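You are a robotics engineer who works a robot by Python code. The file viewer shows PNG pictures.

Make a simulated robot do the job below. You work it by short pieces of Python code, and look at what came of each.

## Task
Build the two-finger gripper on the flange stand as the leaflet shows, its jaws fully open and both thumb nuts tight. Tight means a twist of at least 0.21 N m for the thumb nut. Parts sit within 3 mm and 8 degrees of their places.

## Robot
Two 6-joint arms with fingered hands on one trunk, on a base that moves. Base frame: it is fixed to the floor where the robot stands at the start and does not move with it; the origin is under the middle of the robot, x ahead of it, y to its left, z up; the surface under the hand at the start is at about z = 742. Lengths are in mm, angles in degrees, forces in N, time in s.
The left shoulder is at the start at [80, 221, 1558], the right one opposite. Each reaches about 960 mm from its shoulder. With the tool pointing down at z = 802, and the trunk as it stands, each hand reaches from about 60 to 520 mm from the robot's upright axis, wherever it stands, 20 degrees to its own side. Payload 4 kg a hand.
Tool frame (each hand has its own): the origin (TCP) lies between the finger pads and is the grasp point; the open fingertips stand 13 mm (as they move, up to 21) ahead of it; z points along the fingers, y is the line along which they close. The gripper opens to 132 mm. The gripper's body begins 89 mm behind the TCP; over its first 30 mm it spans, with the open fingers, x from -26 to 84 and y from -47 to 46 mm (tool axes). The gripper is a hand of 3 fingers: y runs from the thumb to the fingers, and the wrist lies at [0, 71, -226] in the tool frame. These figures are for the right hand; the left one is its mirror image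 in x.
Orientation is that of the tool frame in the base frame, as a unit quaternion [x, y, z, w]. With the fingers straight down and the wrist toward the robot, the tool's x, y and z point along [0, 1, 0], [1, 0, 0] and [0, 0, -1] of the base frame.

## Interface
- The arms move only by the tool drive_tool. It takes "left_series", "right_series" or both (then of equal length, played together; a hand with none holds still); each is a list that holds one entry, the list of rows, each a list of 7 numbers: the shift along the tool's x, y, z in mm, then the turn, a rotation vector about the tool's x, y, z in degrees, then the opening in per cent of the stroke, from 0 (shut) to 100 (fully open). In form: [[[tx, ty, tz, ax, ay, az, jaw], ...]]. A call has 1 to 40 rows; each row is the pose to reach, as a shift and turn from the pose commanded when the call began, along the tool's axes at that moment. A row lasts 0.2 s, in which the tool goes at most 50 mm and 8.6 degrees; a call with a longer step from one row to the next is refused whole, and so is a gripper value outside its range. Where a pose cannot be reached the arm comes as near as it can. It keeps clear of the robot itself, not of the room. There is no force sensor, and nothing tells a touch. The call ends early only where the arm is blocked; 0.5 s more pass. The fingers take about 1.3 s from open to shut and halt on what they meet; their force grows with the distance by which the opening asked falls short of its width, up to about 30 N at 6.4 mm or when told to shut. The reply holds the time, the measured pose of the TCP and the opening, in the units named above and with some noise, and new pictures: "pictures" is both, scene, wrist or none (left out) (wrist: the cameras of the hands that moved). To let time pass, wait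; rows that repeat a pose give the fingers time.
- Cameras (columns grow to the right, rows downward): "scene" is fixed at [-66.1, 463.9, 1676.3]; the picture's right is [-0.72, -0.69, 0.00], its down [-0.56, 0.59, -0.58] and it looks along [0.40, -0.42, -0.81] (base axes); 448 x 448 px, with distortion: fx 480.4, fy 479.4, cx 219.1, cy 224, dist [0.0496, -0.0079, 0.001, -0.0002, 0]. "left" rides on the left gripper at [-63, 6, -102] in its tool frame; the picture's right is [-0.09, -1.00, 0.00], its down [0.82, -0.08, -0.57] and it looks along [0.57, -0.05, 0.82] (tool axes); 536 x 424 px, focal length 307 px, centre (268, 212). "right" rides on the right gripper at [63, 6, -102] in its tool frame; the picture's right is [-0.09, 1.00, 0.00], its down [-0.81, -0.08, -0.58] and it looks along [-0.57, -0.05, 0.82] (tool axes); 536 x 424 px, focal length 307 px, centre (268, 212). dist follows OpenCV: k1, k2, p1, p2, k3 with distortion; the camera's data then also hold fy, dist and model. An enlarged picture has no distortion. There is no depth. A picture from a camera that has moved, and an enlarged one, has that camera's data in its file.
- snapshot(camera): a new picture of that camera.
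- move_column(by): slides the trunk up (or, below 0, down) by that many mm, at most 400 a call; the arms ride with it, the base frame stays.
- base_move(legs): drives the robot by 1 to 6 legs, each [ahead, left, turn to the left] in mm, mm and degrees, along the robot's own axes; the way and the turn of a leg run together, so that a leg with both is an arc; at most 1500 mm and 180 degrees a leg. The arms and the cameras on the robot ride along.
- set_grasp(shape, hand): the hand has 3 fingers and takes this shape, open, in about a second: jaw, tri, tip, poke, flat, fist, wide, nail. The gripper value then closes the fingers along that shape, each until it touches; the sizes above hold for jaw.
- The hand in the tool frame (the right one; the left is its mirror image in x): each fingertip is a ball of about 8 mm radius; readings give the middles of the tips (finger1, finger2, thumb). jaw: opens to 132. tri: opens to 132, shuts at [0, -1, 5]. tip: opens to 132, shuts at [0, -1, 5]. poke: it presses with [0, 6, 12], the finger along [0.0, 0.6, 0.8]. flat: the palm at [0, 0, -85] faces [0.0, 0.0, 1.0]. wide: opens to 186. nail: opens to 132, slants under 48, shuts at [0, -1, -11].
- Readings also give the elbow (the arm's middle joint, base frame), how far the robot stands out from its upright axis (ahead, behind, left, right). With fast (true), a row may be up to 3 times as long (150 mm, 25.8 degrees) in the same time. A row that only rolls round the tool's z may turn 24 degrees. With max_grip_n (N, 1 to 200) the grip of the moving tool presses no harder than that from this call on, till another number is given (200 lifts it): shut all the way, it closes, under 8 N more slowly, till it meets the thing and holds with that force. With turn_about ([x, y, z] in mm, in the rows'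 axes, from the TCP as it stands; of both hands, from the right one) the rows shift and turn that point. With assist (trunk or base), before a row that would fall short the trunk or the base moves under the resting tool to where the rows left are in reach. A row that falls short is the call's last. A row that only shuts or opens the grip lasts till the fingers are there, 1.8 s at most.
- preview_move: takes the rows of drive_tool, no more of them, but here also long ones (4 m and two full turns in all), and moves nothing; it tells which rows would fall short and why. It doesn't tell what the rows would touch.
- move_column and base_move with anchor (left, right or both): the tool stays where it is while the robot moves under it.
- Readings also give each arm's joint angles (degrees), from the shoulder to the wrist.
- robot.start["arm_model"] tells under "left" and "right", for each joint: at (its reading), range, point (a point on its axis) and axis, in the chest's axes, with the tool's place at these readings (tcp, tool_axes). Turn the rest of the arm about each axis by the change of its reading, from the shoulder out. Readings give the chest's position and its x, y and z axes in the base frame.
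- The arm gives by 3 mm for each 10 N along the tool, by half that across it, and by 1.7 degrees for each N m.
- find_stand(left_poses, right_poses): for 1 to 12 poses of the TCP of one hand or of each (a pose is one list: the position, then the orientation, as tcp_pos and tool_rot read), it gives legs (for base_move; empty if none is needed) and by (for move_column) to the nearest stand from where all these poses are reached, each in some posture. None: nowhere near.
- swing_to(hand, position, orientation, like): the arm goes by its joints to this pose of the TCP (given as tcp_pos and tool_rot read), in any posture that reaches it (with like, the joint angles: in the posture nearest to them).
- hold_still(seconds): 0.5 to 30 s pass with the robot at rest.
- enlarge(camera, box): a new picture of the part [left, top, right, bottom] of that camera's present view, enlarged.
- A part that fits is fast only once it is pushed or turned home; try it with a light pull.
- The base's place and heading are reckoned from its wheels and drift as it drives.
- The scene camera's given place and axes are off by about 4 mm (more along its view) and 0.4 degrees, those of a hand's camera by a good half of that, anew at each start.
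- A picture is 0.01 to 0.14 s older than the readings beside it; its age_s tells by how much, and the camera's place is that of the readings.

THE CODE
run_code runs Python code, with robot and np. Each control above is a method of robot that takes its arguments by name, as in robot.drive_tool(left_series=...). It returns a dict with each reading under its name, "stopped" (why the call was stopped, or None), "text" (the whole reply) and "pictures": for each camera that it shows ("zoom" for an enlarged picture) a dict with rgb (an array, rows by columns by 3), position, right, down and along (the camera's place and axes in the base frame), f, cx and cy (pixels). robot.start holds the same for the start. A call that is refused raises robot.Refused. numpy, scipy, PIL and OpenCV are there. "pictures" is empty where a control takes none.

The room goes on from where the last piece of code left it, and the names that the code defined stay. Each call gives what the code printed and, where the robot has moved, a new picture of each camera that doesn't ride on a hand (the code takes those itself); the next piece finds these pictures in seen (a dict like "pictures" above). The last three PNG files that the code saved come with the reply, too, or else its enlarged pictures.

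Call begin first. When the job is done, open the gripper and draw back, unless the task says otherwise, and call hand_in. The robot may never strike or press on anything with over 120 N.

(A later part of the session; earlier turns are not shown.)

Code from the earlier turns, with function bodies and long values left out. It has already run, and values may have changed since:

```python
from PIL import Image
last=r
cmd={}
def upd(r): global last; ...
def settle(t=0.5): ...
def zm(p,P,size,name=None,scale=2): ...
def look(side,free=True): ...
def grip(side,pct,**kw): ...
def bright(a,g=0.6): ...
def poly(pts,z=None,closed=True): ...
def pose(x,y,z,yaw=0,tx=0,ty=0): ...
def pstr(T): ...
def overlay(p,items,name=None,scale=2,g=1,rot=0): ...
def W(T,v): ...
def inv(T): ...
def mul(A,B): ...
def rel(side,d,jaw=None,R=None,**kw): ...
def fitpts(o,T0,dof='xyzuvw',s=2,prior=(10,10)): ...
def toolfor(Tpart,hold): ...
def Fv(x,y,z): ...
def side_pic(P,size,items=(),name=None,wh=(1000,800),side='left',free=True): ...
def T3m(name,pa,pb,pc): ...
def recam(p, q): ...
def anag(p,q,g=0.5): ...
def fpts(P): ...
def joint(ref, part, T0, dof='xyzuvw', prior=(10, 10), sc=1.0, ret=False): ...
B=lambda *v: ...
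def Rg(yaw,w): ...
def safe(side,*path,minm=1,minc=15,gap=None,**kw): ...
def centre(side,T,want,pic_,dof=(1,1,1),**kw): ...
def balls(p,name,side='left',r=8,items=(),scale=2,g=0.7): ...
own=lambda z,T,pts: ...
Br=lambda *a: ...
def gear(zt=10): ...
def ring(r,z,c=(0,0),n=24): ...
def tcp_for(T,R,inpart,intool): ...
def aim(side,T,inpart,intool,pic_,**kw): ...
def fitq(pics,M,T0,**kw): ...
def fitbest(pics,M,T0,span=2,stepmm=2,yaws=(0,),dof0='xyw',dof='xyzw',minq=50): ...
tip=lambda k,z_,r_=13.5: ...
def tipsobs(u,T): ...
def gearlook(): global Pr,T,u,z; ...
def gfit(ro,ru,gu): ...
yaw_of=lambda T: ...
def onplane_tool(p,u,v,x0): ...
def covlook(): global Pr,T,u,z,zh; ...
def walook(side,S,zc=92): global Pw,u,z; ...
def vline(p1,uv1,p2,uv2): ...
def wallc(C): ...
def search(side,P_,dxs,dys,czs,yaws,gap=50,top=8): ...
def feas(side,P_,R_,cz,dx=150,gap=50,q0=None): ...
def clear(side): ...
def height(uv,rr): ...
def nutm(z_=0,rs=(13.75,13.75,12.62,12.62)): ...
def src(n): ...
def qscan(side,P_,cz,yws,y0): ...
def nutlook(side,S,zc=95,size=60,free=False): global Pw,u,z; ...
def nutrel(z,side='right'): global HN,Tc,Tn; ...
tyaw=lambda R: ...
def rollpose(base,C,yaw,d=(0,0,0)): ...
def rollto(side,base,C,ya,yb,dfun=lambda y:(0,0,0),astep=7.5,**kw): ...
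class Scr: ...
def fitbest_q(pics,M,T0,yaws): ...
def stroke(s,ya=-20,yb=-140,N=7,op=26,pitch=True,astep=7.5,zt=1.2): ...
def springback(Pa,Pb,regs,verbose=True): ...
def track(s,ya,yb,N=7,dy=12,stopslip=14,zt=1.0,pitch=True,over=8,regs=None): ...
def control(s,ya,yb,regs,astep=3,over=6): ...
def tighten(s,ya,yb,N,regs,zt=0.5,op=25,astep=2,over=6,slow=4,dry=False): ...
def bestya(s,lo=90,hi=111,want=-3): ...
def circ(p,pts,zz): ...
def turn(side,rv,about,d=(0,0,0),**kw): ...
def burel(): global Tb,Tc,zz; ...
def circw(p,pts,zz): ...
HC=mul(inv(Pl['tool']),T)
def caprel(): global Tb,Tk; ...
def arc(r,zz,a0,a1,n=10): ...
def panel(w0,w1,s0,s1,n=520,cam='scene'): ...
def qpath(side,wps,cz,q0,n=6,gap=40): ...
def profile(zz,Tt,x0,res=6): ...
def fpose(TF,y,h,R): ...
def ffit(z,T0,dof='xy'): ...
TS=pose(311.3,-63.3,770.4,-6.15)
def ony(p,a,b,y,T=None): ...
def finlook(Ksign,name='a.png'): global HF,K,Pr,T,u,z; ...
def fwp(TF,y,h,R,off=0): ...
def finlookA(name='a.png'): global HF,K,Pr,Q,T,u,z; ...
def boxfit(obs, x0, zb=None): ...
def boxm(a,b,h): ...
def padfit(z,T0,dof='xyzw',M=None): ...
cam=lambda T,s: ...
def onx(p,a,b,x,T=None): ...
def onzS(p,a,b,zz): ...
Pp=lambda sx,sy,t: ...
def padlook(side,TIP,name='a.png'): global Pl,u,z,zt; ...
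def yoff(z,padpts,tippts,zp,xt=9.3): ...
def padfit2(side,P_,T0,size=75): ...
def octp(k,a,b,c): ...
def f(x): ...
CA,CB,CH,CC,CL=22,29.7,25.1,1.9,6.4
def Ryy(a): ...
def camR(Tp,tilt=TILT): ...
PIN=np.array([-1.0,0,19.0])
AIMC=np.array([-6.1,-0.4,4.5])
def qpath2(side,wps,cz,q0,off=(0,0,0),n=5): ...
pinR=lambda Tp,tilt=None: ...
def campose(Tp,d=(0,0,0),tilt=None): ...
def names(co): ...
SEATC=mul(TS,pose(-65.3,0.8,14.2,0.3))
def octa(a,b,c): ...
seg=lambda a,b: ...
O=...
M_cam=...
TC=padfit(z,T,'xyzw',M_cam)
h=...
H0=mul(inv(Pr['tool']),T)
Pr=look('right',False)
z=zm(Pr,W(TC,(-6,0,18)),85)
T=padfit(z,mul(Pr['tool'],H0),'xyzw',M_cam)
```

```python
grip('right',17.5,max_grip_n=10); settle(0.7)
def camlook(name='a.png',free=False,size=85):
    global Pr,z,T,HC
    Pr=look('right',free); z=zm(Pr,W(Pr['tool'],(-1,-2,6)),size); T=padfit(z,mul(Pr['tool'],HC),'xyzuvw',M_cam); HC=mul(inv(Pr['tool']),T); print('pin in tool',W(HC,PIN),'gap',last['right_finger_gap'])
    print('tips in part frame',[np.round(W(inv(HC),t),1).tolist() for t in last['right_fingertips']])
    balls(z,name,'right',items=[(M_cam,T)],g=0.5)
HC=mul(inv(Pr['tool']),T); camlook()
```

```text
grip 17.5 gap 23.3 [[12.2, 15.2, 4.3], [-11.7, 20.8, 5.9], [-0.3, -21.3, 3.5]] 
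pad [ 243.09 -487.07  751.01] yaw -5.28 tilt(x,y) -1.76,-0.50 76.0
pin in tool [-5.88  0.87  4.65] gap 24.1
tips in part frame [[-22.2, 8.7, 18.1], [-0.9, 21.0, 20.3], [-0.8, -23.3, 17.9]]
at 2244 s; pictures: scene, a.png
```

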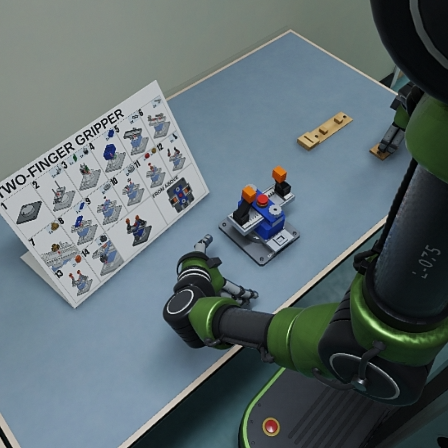

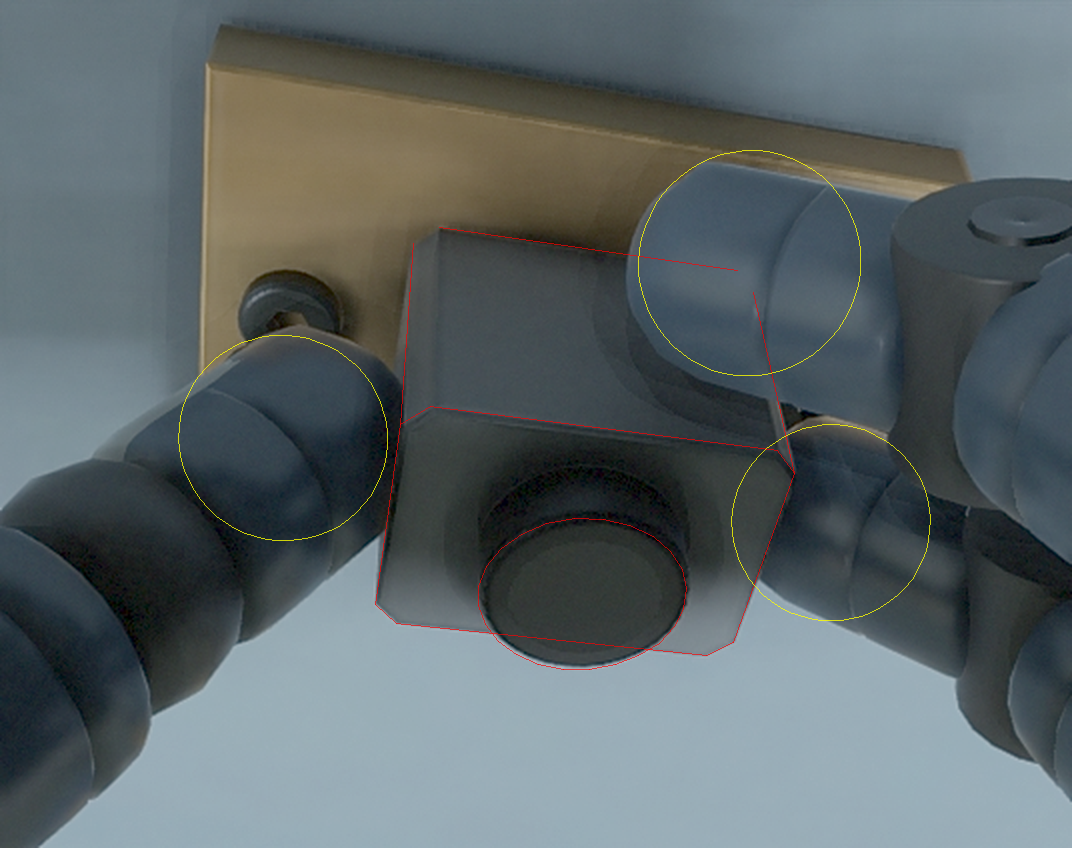

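```python
rel('right',(0,0,3.5),step=0.7,free=False); settle(1.0)
camlook()
upd(robot.hold_still(seconds=3)); camlook('b.png')
```

```text
t=2244.9 right p=[ 234.2 -489.2  777.9] dev=[ 0.06 -0.59  1.24] rdev=[ 0.11 -0.07 -0.1 ] gap=23.6 q=[45, -3, 0, 62, -38, -27, -114] cz=1585.6
pad [ 242.14 -488.8   753.35] yaw -5.02 tilt(x,y) -2.02,-1.23 81.0
pin in tool [-5.87  0.4   5.01] gap 23.5
tips in part frame [[-22.7, 10.9, 18.2], [-0.9, 21.5, 19.7], [-0.6, -22.7, 18.1]]
pad [ 242.02 -488.98  753.35] yaw -4.43 tilt(x,y) -1.61,-0.96 81.0
pin in tool [-5.77 -0.04  4.99] gap 24.1
tips in part frame [[-23.2, 13.0, 17.8], [-0.7, 21.9, 19.6], [-0.9, -22.2, 18.3]]
at 2250 s; pictures: scene, a.png, b.png
```

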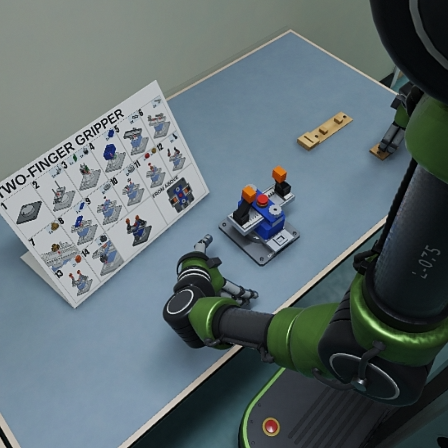

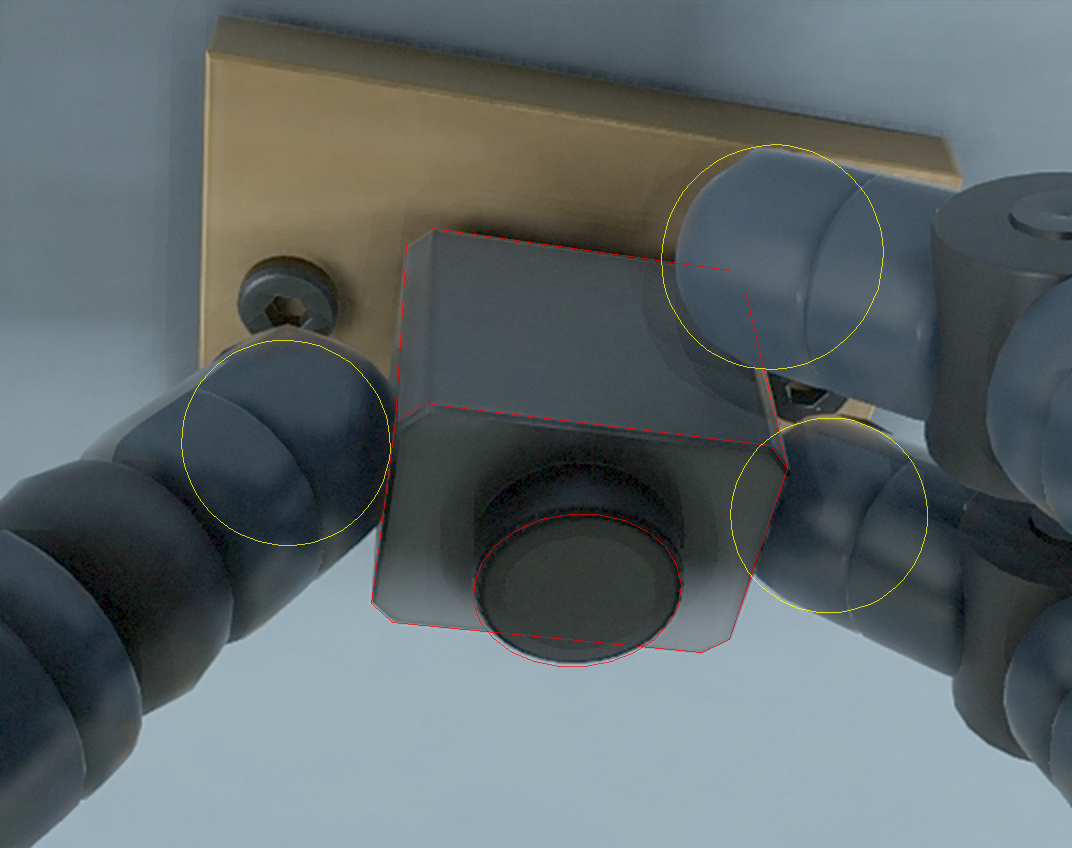

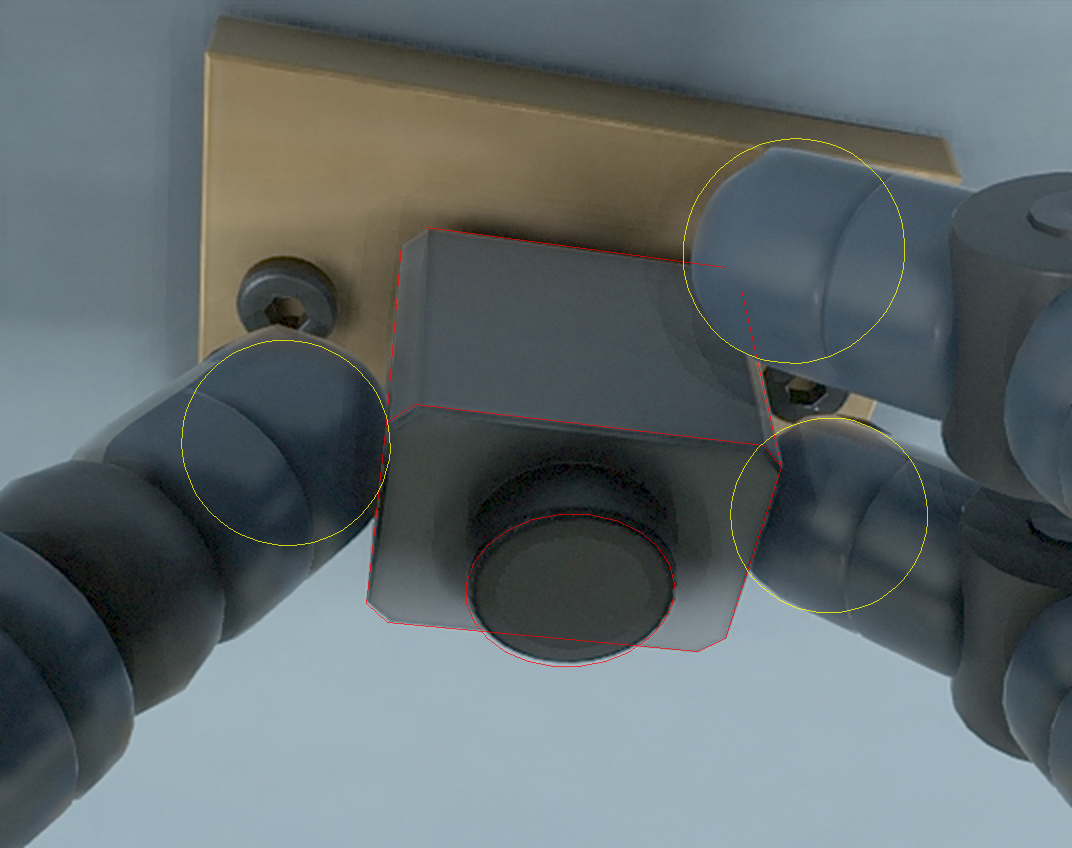

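```python
upd(robot.hold_still(seconds=6)); camlook('b.png')
rel('right',(0,0,5.5),step=1.0,free=False); upd(robot.hold_still(seconds=4))
camlook('a.png')
```

```text
pad [ 241.99 -488.96  753.06] yaw -4.43 tilt(x,y) -1.18,-1.01 75.0
pin in tool [-5.7   0.09  5.26] gap 23.4
tips in part frame [[-23.1, 12.9, 18.0], [-0.6, 21.8, 19.7], [-0.6, -23.0, 18.0]]
t=2257.9 right p=[ 233.9 -487.8  782.5] dev=[-0.24  0.81  0.34] rdev=[ 0.11 -0.07 -0.1 ] gap=23.4 q=[45, -4, 0, 64, -36, -27, -115] cz=1585.6
pad [ 241.67 -488.43  756.96] yaw -4.47 tilt(x,y) -0.43,-1.17 78.0
pin in tool [-5.9  0.2  5.6] gap 23.4
tips in part frame [[-23.3, 12.7, 18.2], [-0.8, 21.6, 19.8], [-0.9, -23.2, 18.6]]
at 2262 s; pictures: scene, b.png, a.png
```

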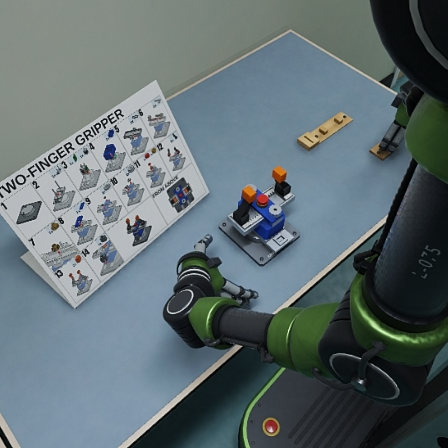

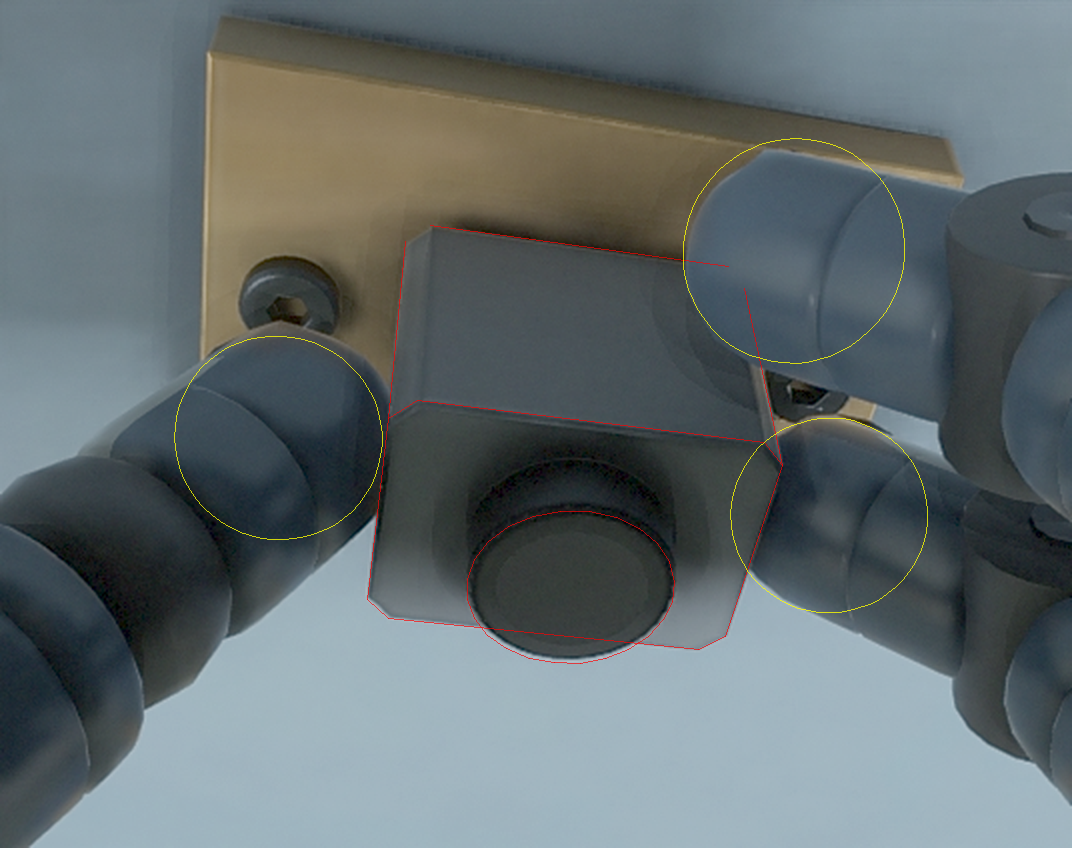

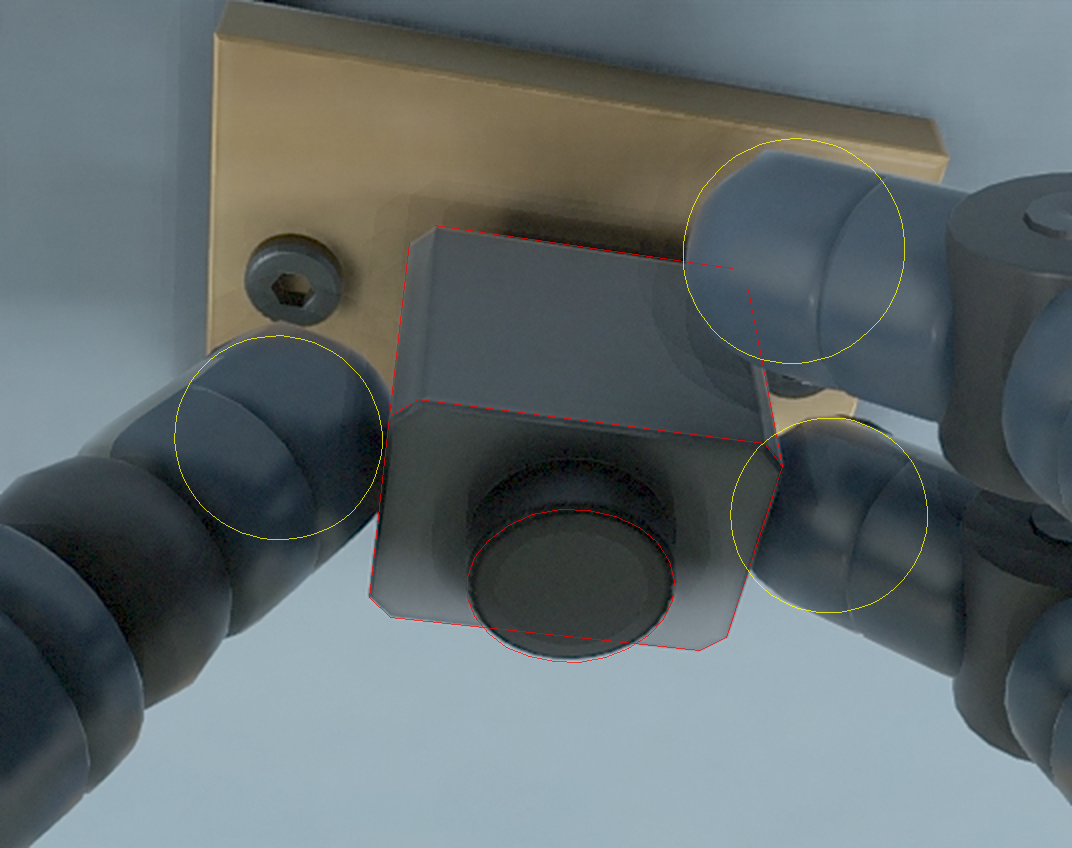

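```python
rel('right',(0,0,40),step=6,free=False)
def camtool(d): return toolfor((W(SEATC,d),SEATC[1]),HC)
safe('right',camtool((-20,-250,22)),camtool((-20,-100,22)),gap=30,step=15,astep=2)
camlook('c.png',free=True)
safe('right',camtool((-16,-40,22)),camtool((-12,0,20)),gap=30,step=10,astep=2)
camlook('a.png',free=True,size=110)
u=side_pic(W(SEATC,(0,0,35)),130,[],'b.png',side='left')
```

```text
t=2264.3 right p=[ 233.1 -487.4  821.1] dev=[-1.04  1.21 -1.06] rdev=[ 0.11 -0.07 -0.1 ] gap=23.2 q=[45, -7, 0, 76, -29, -34, -123] cz=1585.6
t=2270.0 right p=[ 208.8 -154.1  831. ] dev=[-0.19  0.11  0.53] rdev=[-0.19  0.44  0.35] gap=23.3 q=[-34, -17, 0, 86, -38, -83, -54] cz=1586.0
pad [ 215.74 -153.16  806.89] yaw -5.34 tilt(x,y) -0.20,0.96 79.0
pin in tool [-6.02  0.4   5.76] gap 23.3
tips in part frame [[-23.0, 13.1, 18.1], [-0.9, 21.3, 19.2], [-0.5, -23.5, 18.8]]
t=2273.4 right p=[227.5 -56.7 827.4] dev=[ 0.52 -0.94 -1.13] rdev=[-0.16 -0.07  0.18] gap=23.3 q=[-48, -6, 0, 76, -34, -91, -43] cz=1585.7
pad [234.7  -55.23 803.74] yaw -5.93 tilt(x,y) -0.07,0.01 79.0
pin in tool [-5.92  0.35  5.66] gap 23.3
tips in part frame [[-23.0, 13.1, 17.9], [-0.8, 21.4, 19.2], [-0.3, -23.4, 18.6]]
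at 2274 s; pictures: scene, c.png, a.png, b.png
```

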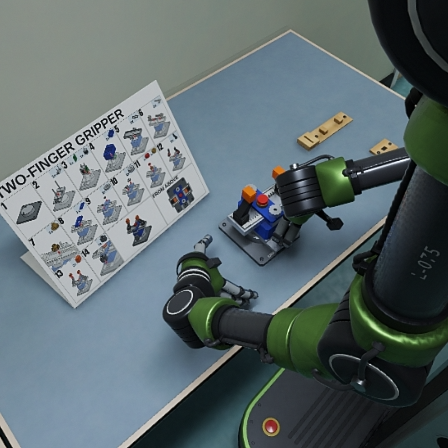

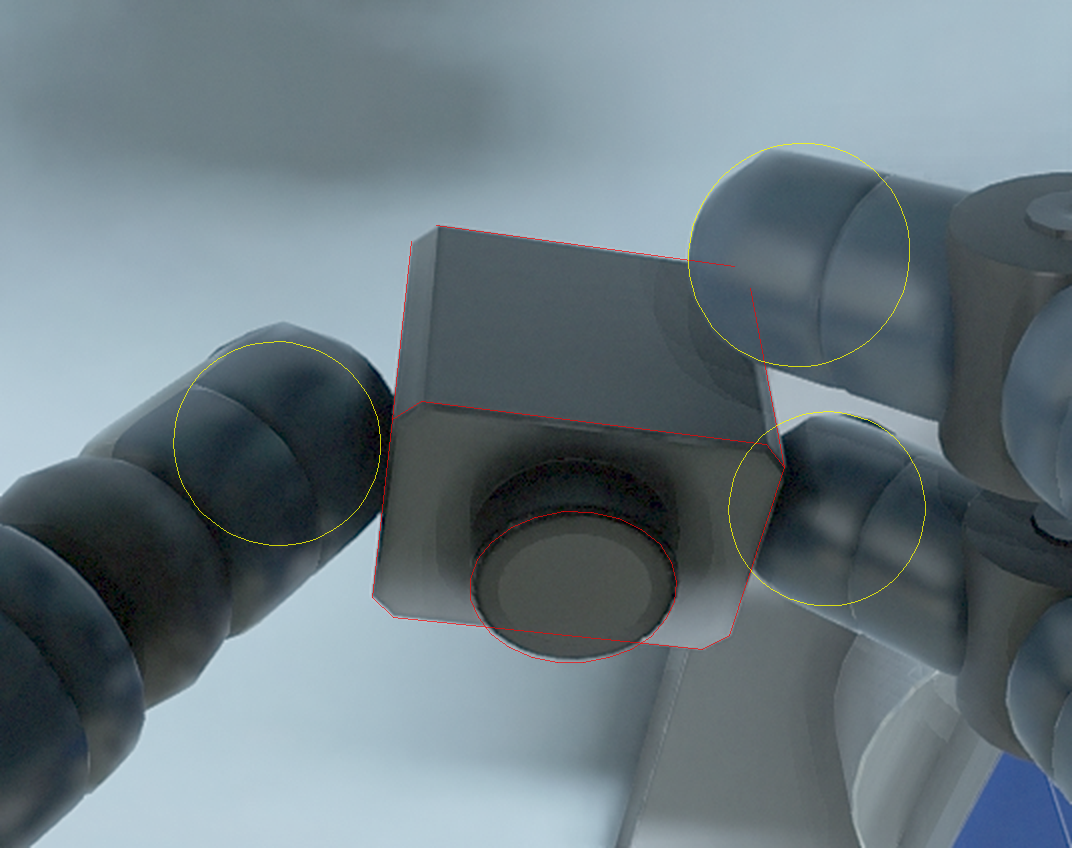

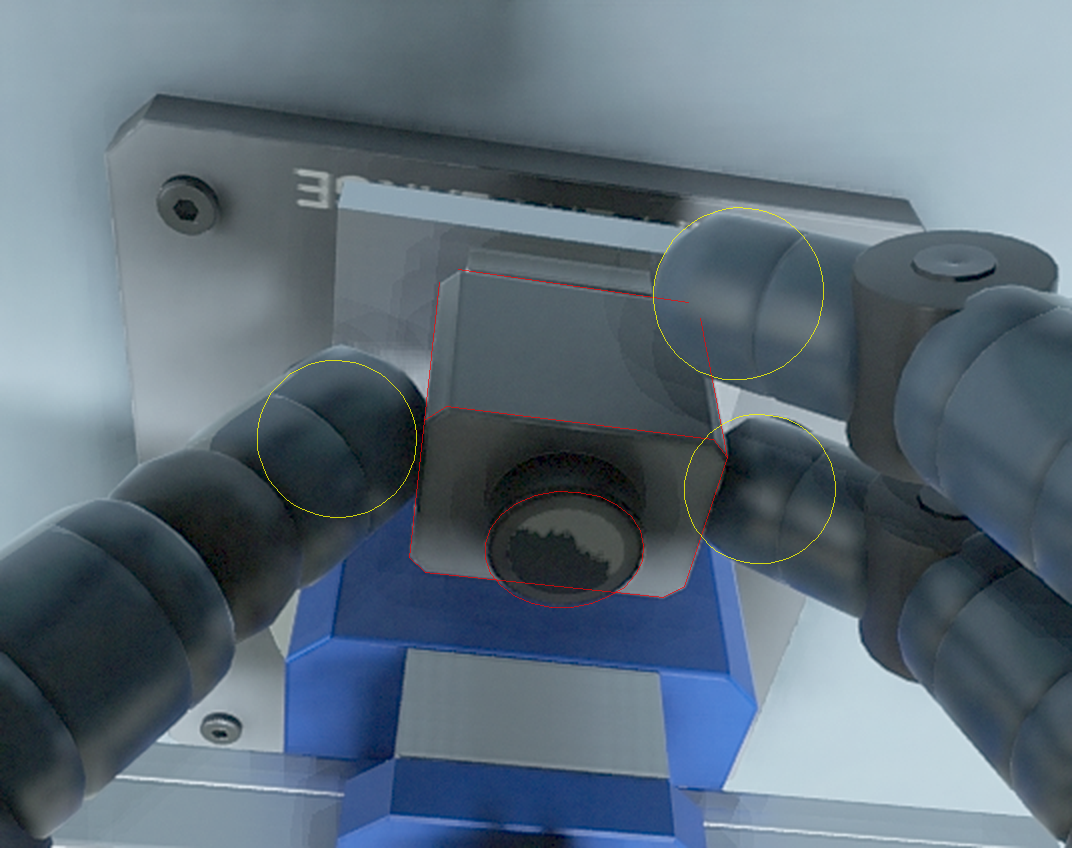

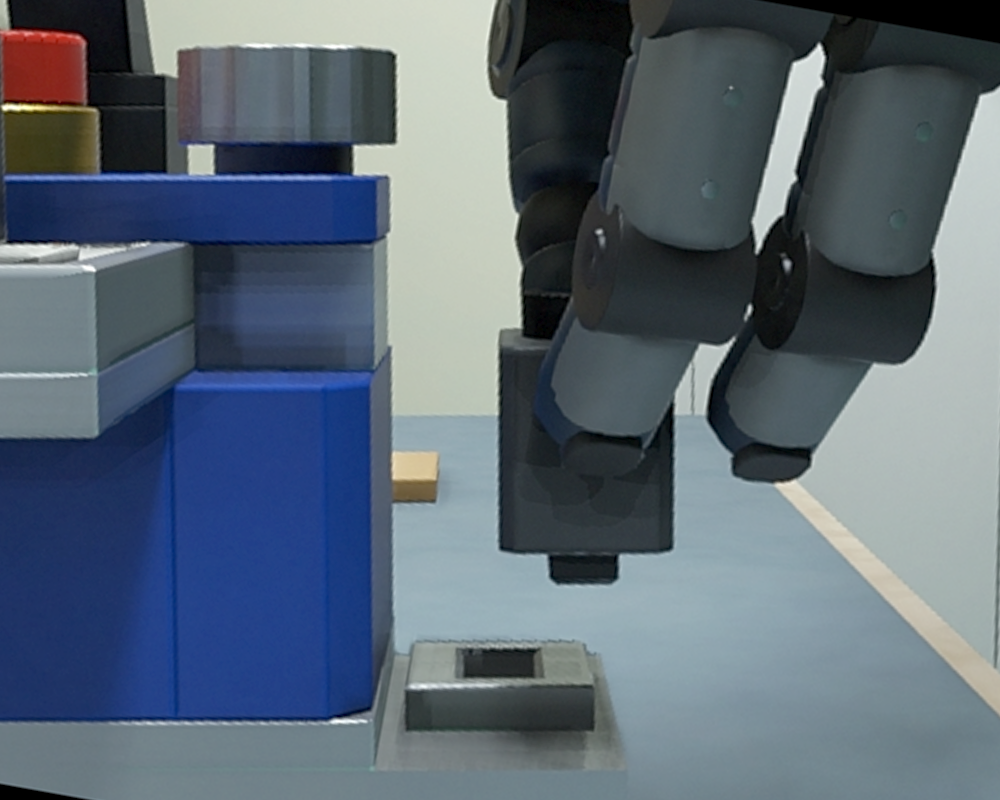

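```python
pg=ony(u,584.5,583,8.3); sk=ony(u,499.5,678,8.8); print('peg tip',pg,'socket',sk,'body bottom',ony(u,586,552,15.6),'boss top',ony(u,500,686,12.8))
print('boss foot',onzS(z,467/2,249/2,8.2),onzS(z,650/2,270/2,8.2),'shelf corner',onzS(z,338/2,207/2,8.1),'housing',onx(z,332/2,636/2,-50.2),onx(z,728/2,675/2,-50.2))
Q=mul(inv(TS),T); print('part',pstr(Q))
ys=(onzS(z,467/2,249/2,8.2)[1]+onzS(z,650/2,270/2,8.2)[1])/2
d=np.array([sk[0]-pg[0],ys-Q[0][1],14.2+3.5-pg[2]]); print(d)
assert abs(d[1])<2.5
safe('right',(cmd['right'][0]+TS[1]@(d*[0.3,1,0.7]),cmd['right'][1]),(cmd['right'][0]+TS[1]@d,cmd['right'][1]),gap=30,step=2.5,free=False)
camlook('a.png',size=100)
u=side_pic(W(SEATC,(0,0,15)),60,[],'b.png',side='left')
```

```text
peg tip [-76.09   8.3   26.54] socket [-65.24   8.8   14.28] body bottom [-75.97  15.6   31.91] boss top [-65.31  12.8   14.24]
boss foot [-76.67 -12.01   8.2 ] [-77.56  12.46   8.2 ] shelf corner [-79.86 -28.92   8.1 ] housing [-50.2  -22.77  54.5 ] [-50.2   24.92  54.42]
part [-77.03  -0.18  33.34] yaw 0.22 tilt(x,y) -0.07,0.00
[10.85  0.4  -8.84]
t=2276.3 right p=[236.6 -55.7 818.9] dev=[-1.48  1.67  0.18] rdev=[-0.04 -0.02  0.16] gap=23.3 q=[-46, -4, 0, 72, -34, -89, -43] cz=1585.7
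pad [244.97 -54.94 795.56] yaw -6.06 tilt(x,y) -0.11,0.13 77.0
pin in tool [-5.79  0.41  5.38] gap 23.3
tips in part frame [[-22.8, 13.1, 17.6], [-0.7, 21.4, 18.9], [-0.1, -23.4, 18.4]]
at 2277 s; pictures: scene, a.png, b.png
```

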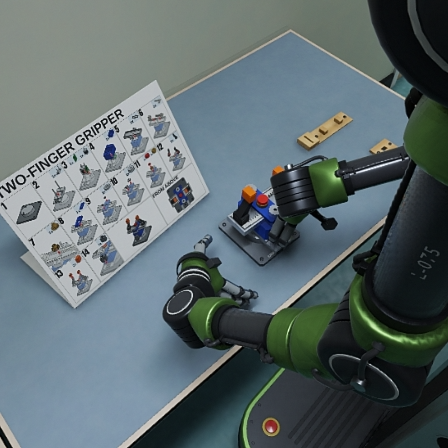

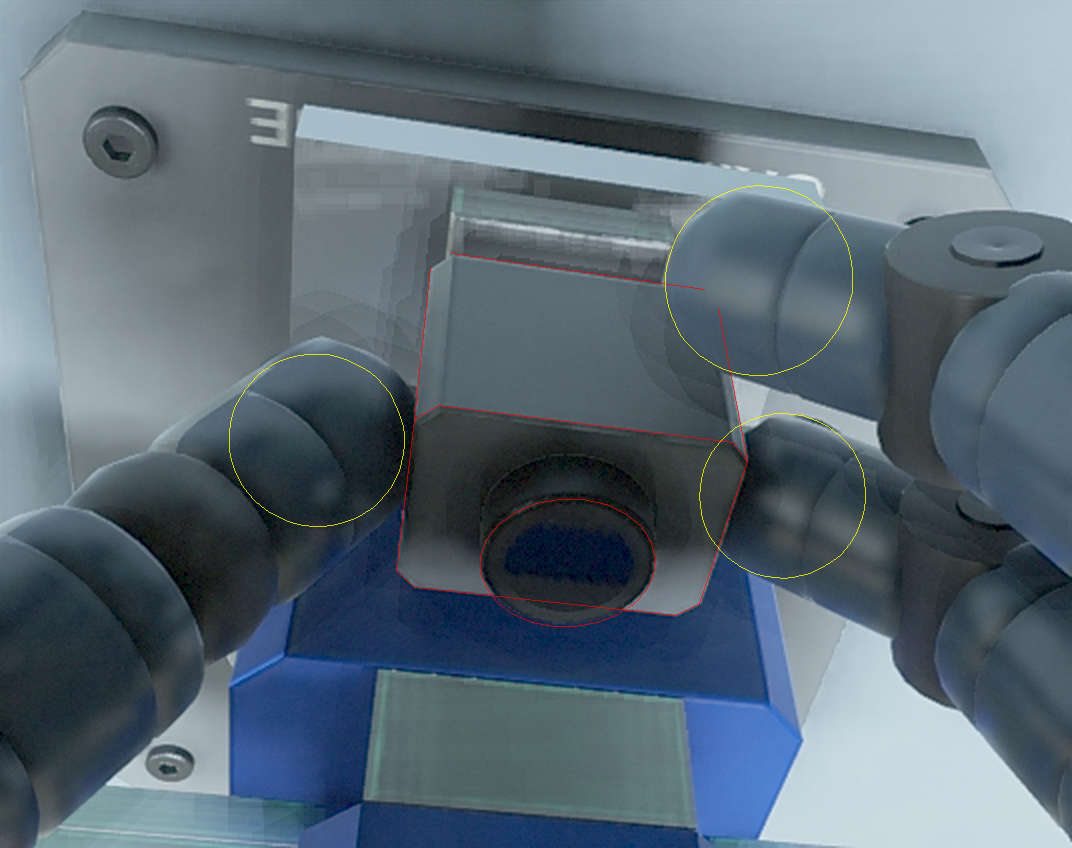

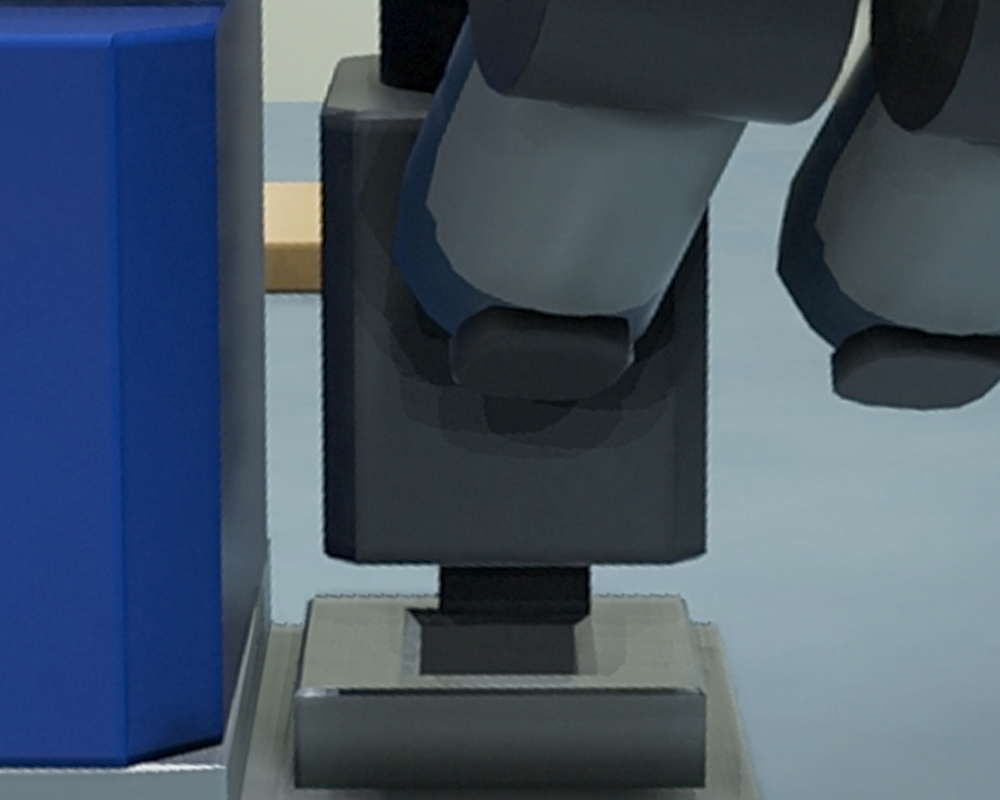

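```python
Q=mul(inv(TS),T); print('part',pstr(Q))
print('boss',onzS(z,455/2,186/2,8.2),onzS(z,451/2,222/2,14.2),'shelf',onzS(z,297/2,137/2,8.1))
print('spacer',onx(z,377/2,670/2,-50.2),onx(z,684/2,698/2,-50.2),'housing',onx(z,286/2,655/2,-50.2),onx(z,767/2,703/2,-50.2))
print(W(inv(TS),z['position']))
zz_=zm(Pr,W(SEATC,(-11,0,3)),45); Image.fromarray(bright(zz_['rgb'],0.6)).resize((1072,848),Image.BICUBIC).save('a.png')
```

```text
part [-66.84   1.21  25.16] yaw 0.09 tilt(x,y) -0.12,0.12
boss [-76.35 -12.01   8.2 ] [-75.25 -12.05  14.2 ] shelf [-79.16 -29.16   8.1 ]
spacer [-50.2  -14.39  56.24] [-50.2   15.76  55.93] housing [-50.2  -23.04  55.49] [-50.2   24.34  55.51]
[-145.6   -14.13  141.67]
at 2277 s; pictures: a.png
```

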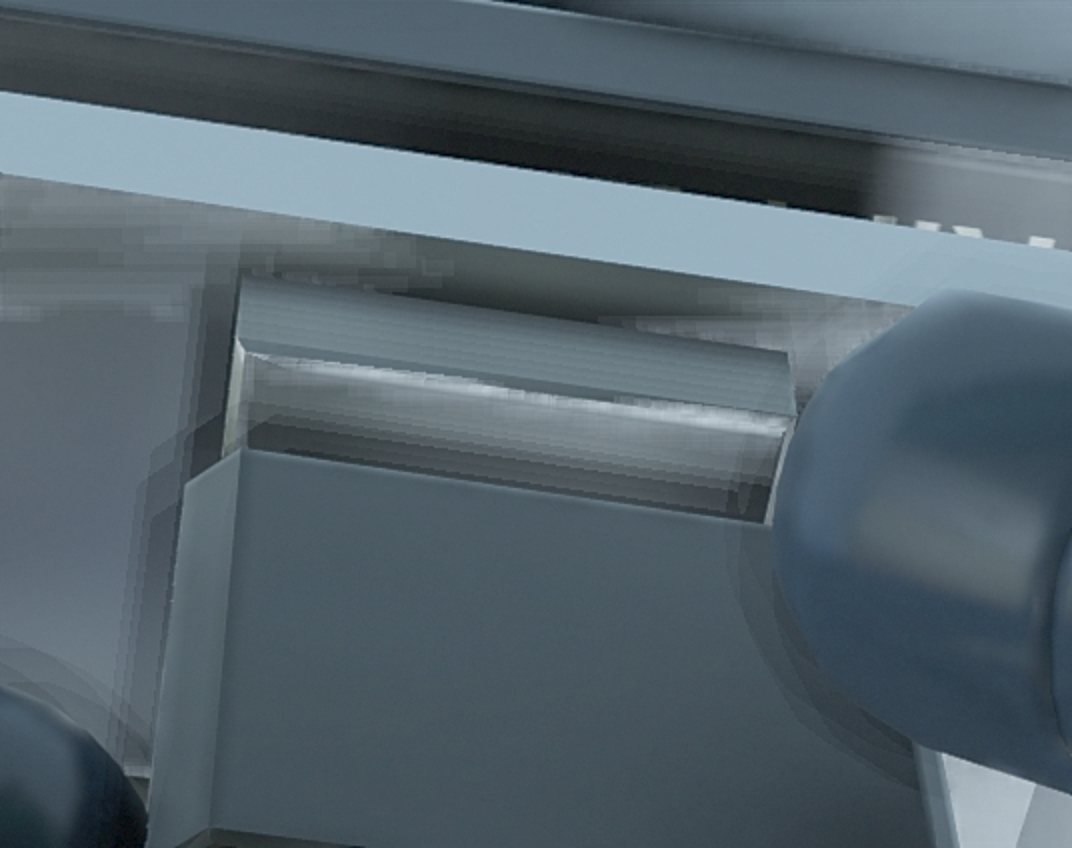

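```python
bs=[onx(zz_,a/2,b/2,-77.3) for a,b in ((237,338),(797,417),(242,276),(788,353))]; print(np.round(bs,2))
pe=[onx(zz_,a/2,b/2,x_) for a,b,x_ in ((241,448,-77.9),(185,485,-76.0))]; print(np.round(pe,2))
dy=np.mean([b[1] for b in bs])-Q[0][1]; print(dy)
for _ in range(2): rel('right',TS[1]@np.array([0.45,dy/2,0]),free=False,quiet=True)
camlook('c.png',size=100); Q=mul(inv(TS),T); print('part',pstr(Q))
zz_=zm(Pr,W(SEATC,(-11,0,3)),45); Image.fromarray(bright(zz_['rgb'],0.6)).resize((1072,848),Image.BICUBIC).save('a.png')
u=side_pic(W(SEATC,(0,0,15)),60,[],'b.png',side='left')
```

```text
[[-77.3  -12.14  15.61]
 [-77.3   11.85  15.21]
 [-77.3  -12.17  10.18]
 [-77.3   11.9    9.62]]
[[-77.9  -11.61  25.42]
 [-76.   -13.61  25.61]]
-1.3488852431298786
pad [245.34 -57.06 795.01] yaw -5.78 tilt(x,y) 0.19,1.30 72.0
pin in tool [-5.27  0.52  4.76] gap 23.3
tips in part frame [[-22.1, 13.2, 16.6], [0.0, 21.4, 18.3], [0.4, -23.4, 17.9]]
part [-66.25  -0.87  24.61] yaw 0.37 tilt(x,y) 0.04,1.31
at 2279 s; pictures: scene, c.png, a.png, b.png
```

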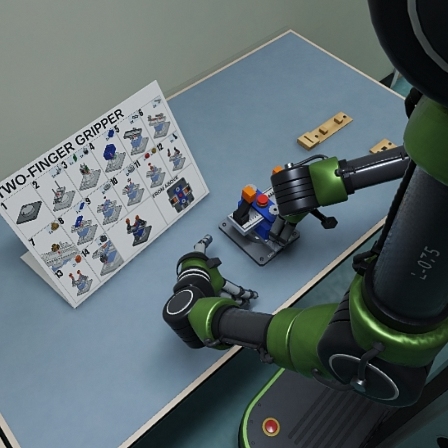

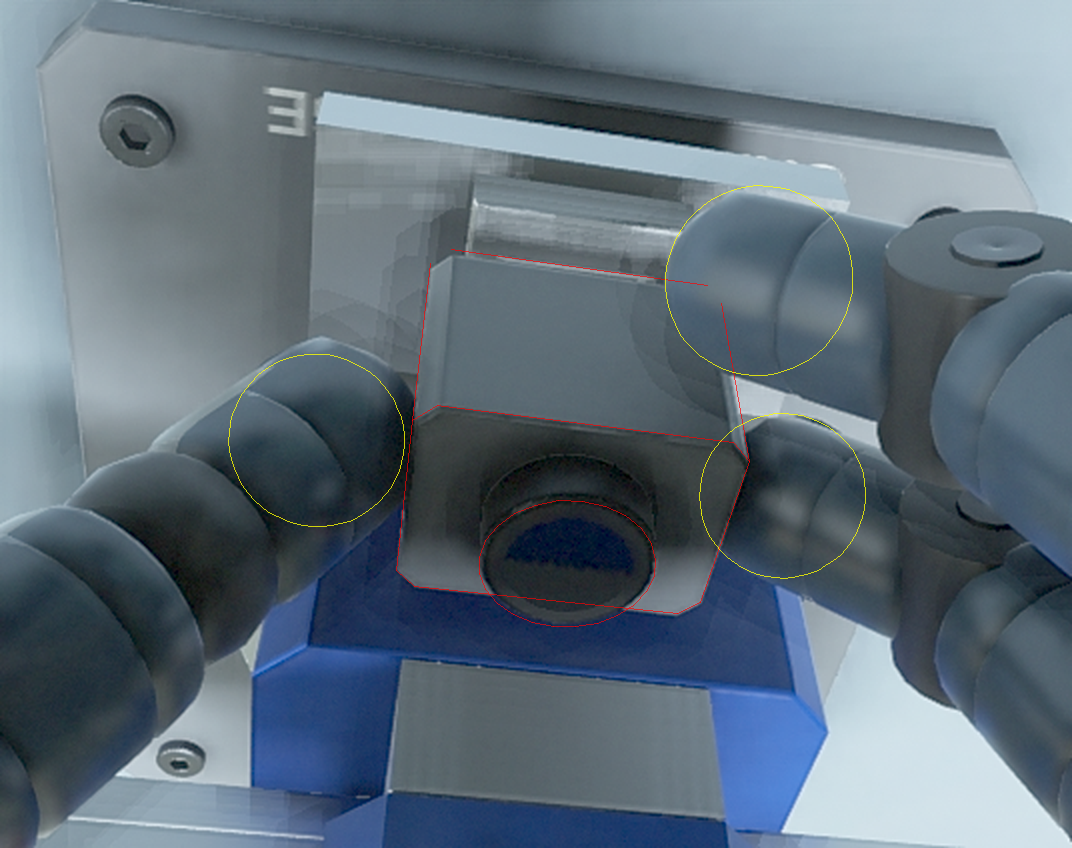

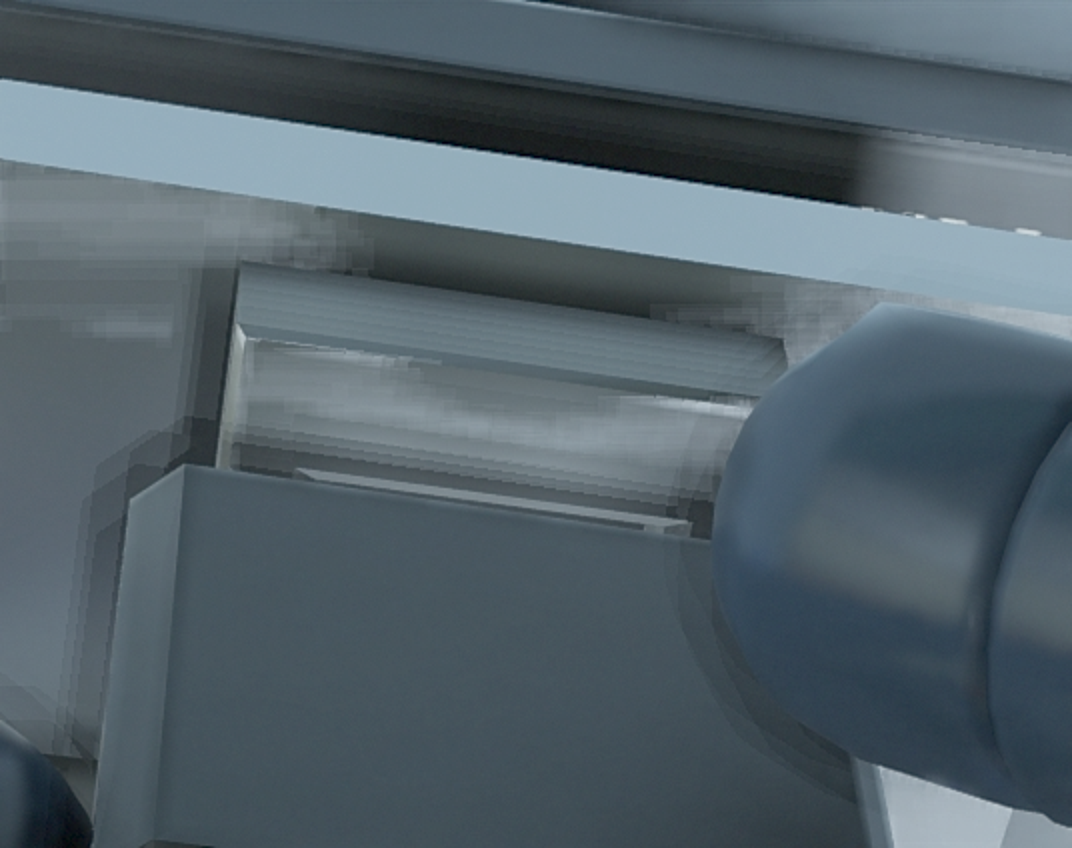

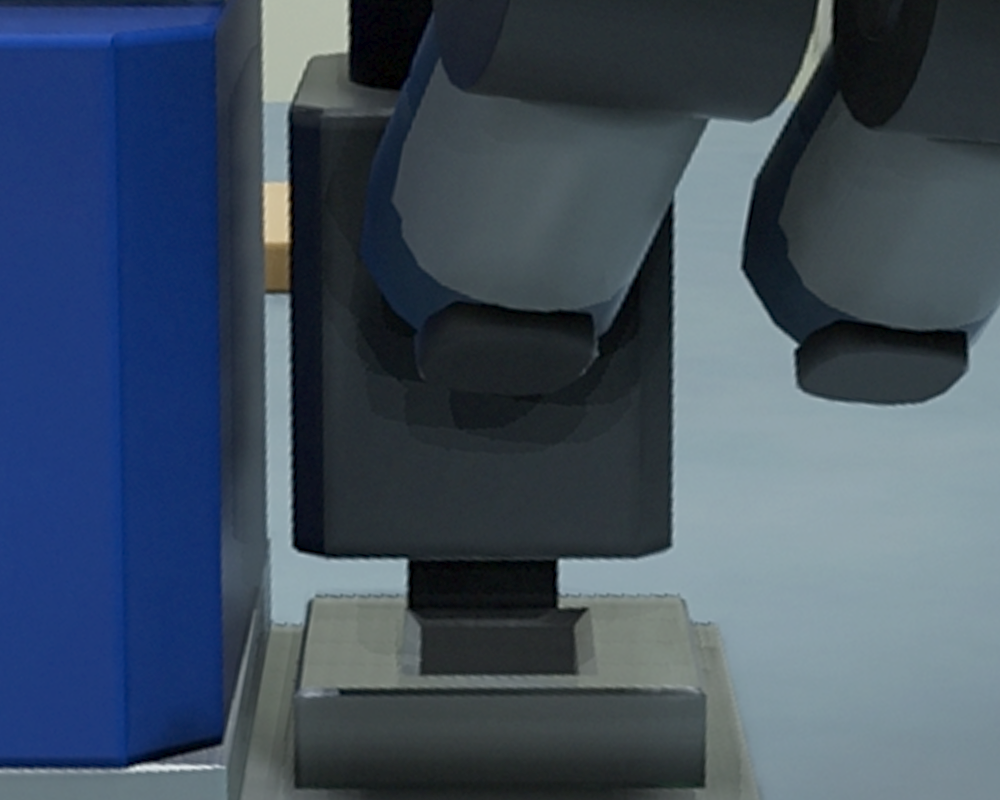

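```python
def ymeas(boss,part):
    bs=[onx(zz_,a/2,b/2,-77.3) for a,b in boss]; pe=[onx(zz_,a/2,b/2,x_) for (a,b),x_ in zip(part,(xp-11,xp-9.1))]
    yb=np.mean([b[1] for b in bs[:2]])+12.0; yp=(pe[0][1]+12.85+pe[1][1]+14.8)/2
    print(np.round(bs,2).tolist(),np.round(pe,2).tolist(),'boss',round(yb,2),'part',round(yp,2)); return yb-yp
xp=-64.8; dy=ymeas([(234,323),(240,263),(784,339)],[(185,465),(131,502)])
for _ in range(3): rel('right',TS[1]@np.array([-0.3,dy/3,0]),free=False,quiet=True)
def camviews():
    global Pr,zz_,u
    Pr=look('right',False); zz_=zm(Pr,W(SEATC,(-11,0,3)),45); Image.fromarray(bright(zz_['rgb'],0.6)).resize((1072,848),Image.BICUBIC).save('a.png')
    u=side_pic(W(SEATC,(0,0,15)),60,[],'b.png',side='left')
camviews()
```

```text
[[-77.3, -12.23, 14.05], [-77.3, -12.16, 8.61], [-77.3, 12.1, 7.82]] [[-75.8, -13.69, 23.56], [-73.9, -15.64, 23.78]] boss -0.19 part -0.84
at 2282 s; pictures: scene, a.png, b.png
```

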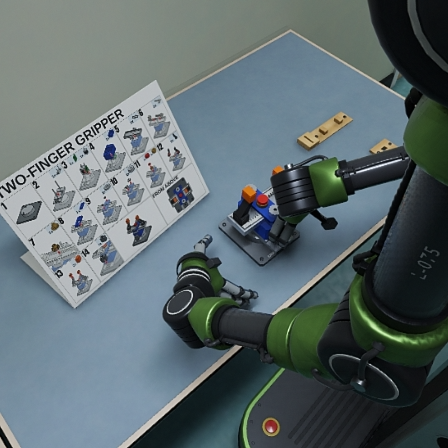

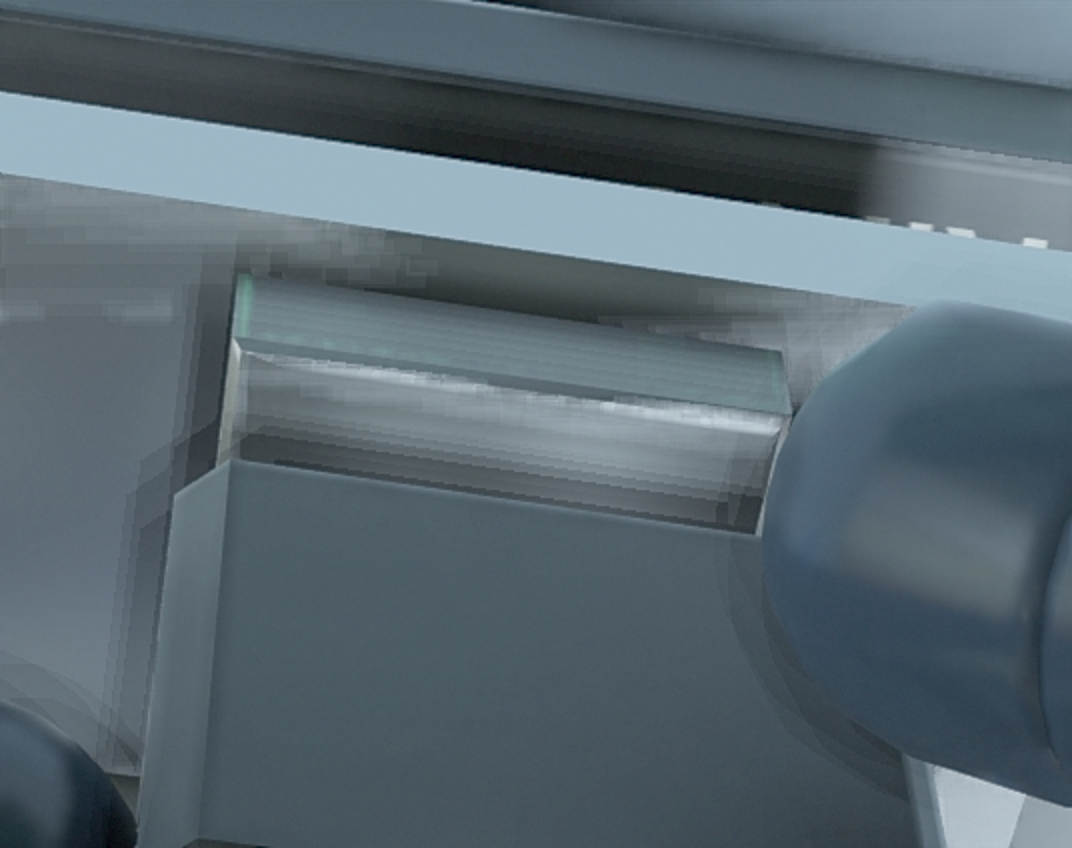

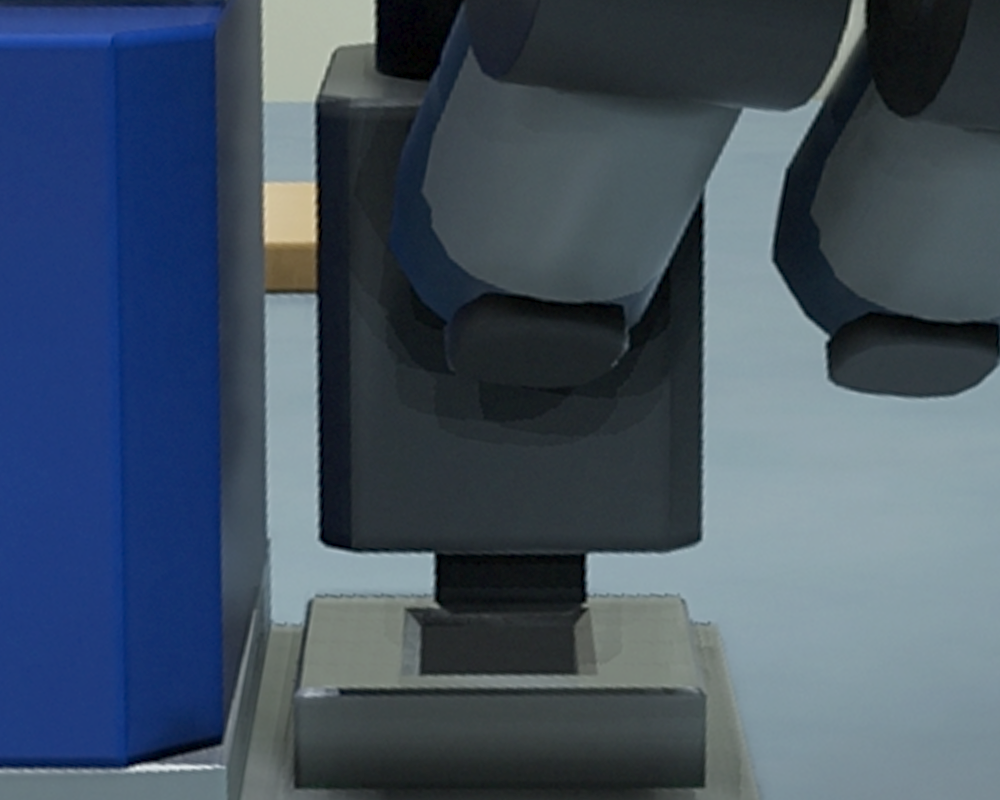

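```python
xp=-66.5; dy=ymeas([(233,337),(238,274),(782,352)],[(231,459),(175,495)])
rel('right',TS[1]@np.array([0.2,-0.3,0]),free=False,quiet=True)
camviews()
```

```text
[[-77.3, -12.37, 15.15], [-77.3, -12.39, 9.56], [-77.3, 11.72, 9.12]] [[-77.5, -12.04, 25.38], [-75.6, -14.06, 25.49]] boss -0.38 part 0.78
at 2284 s; pictures: scene, a.png, b.png
```

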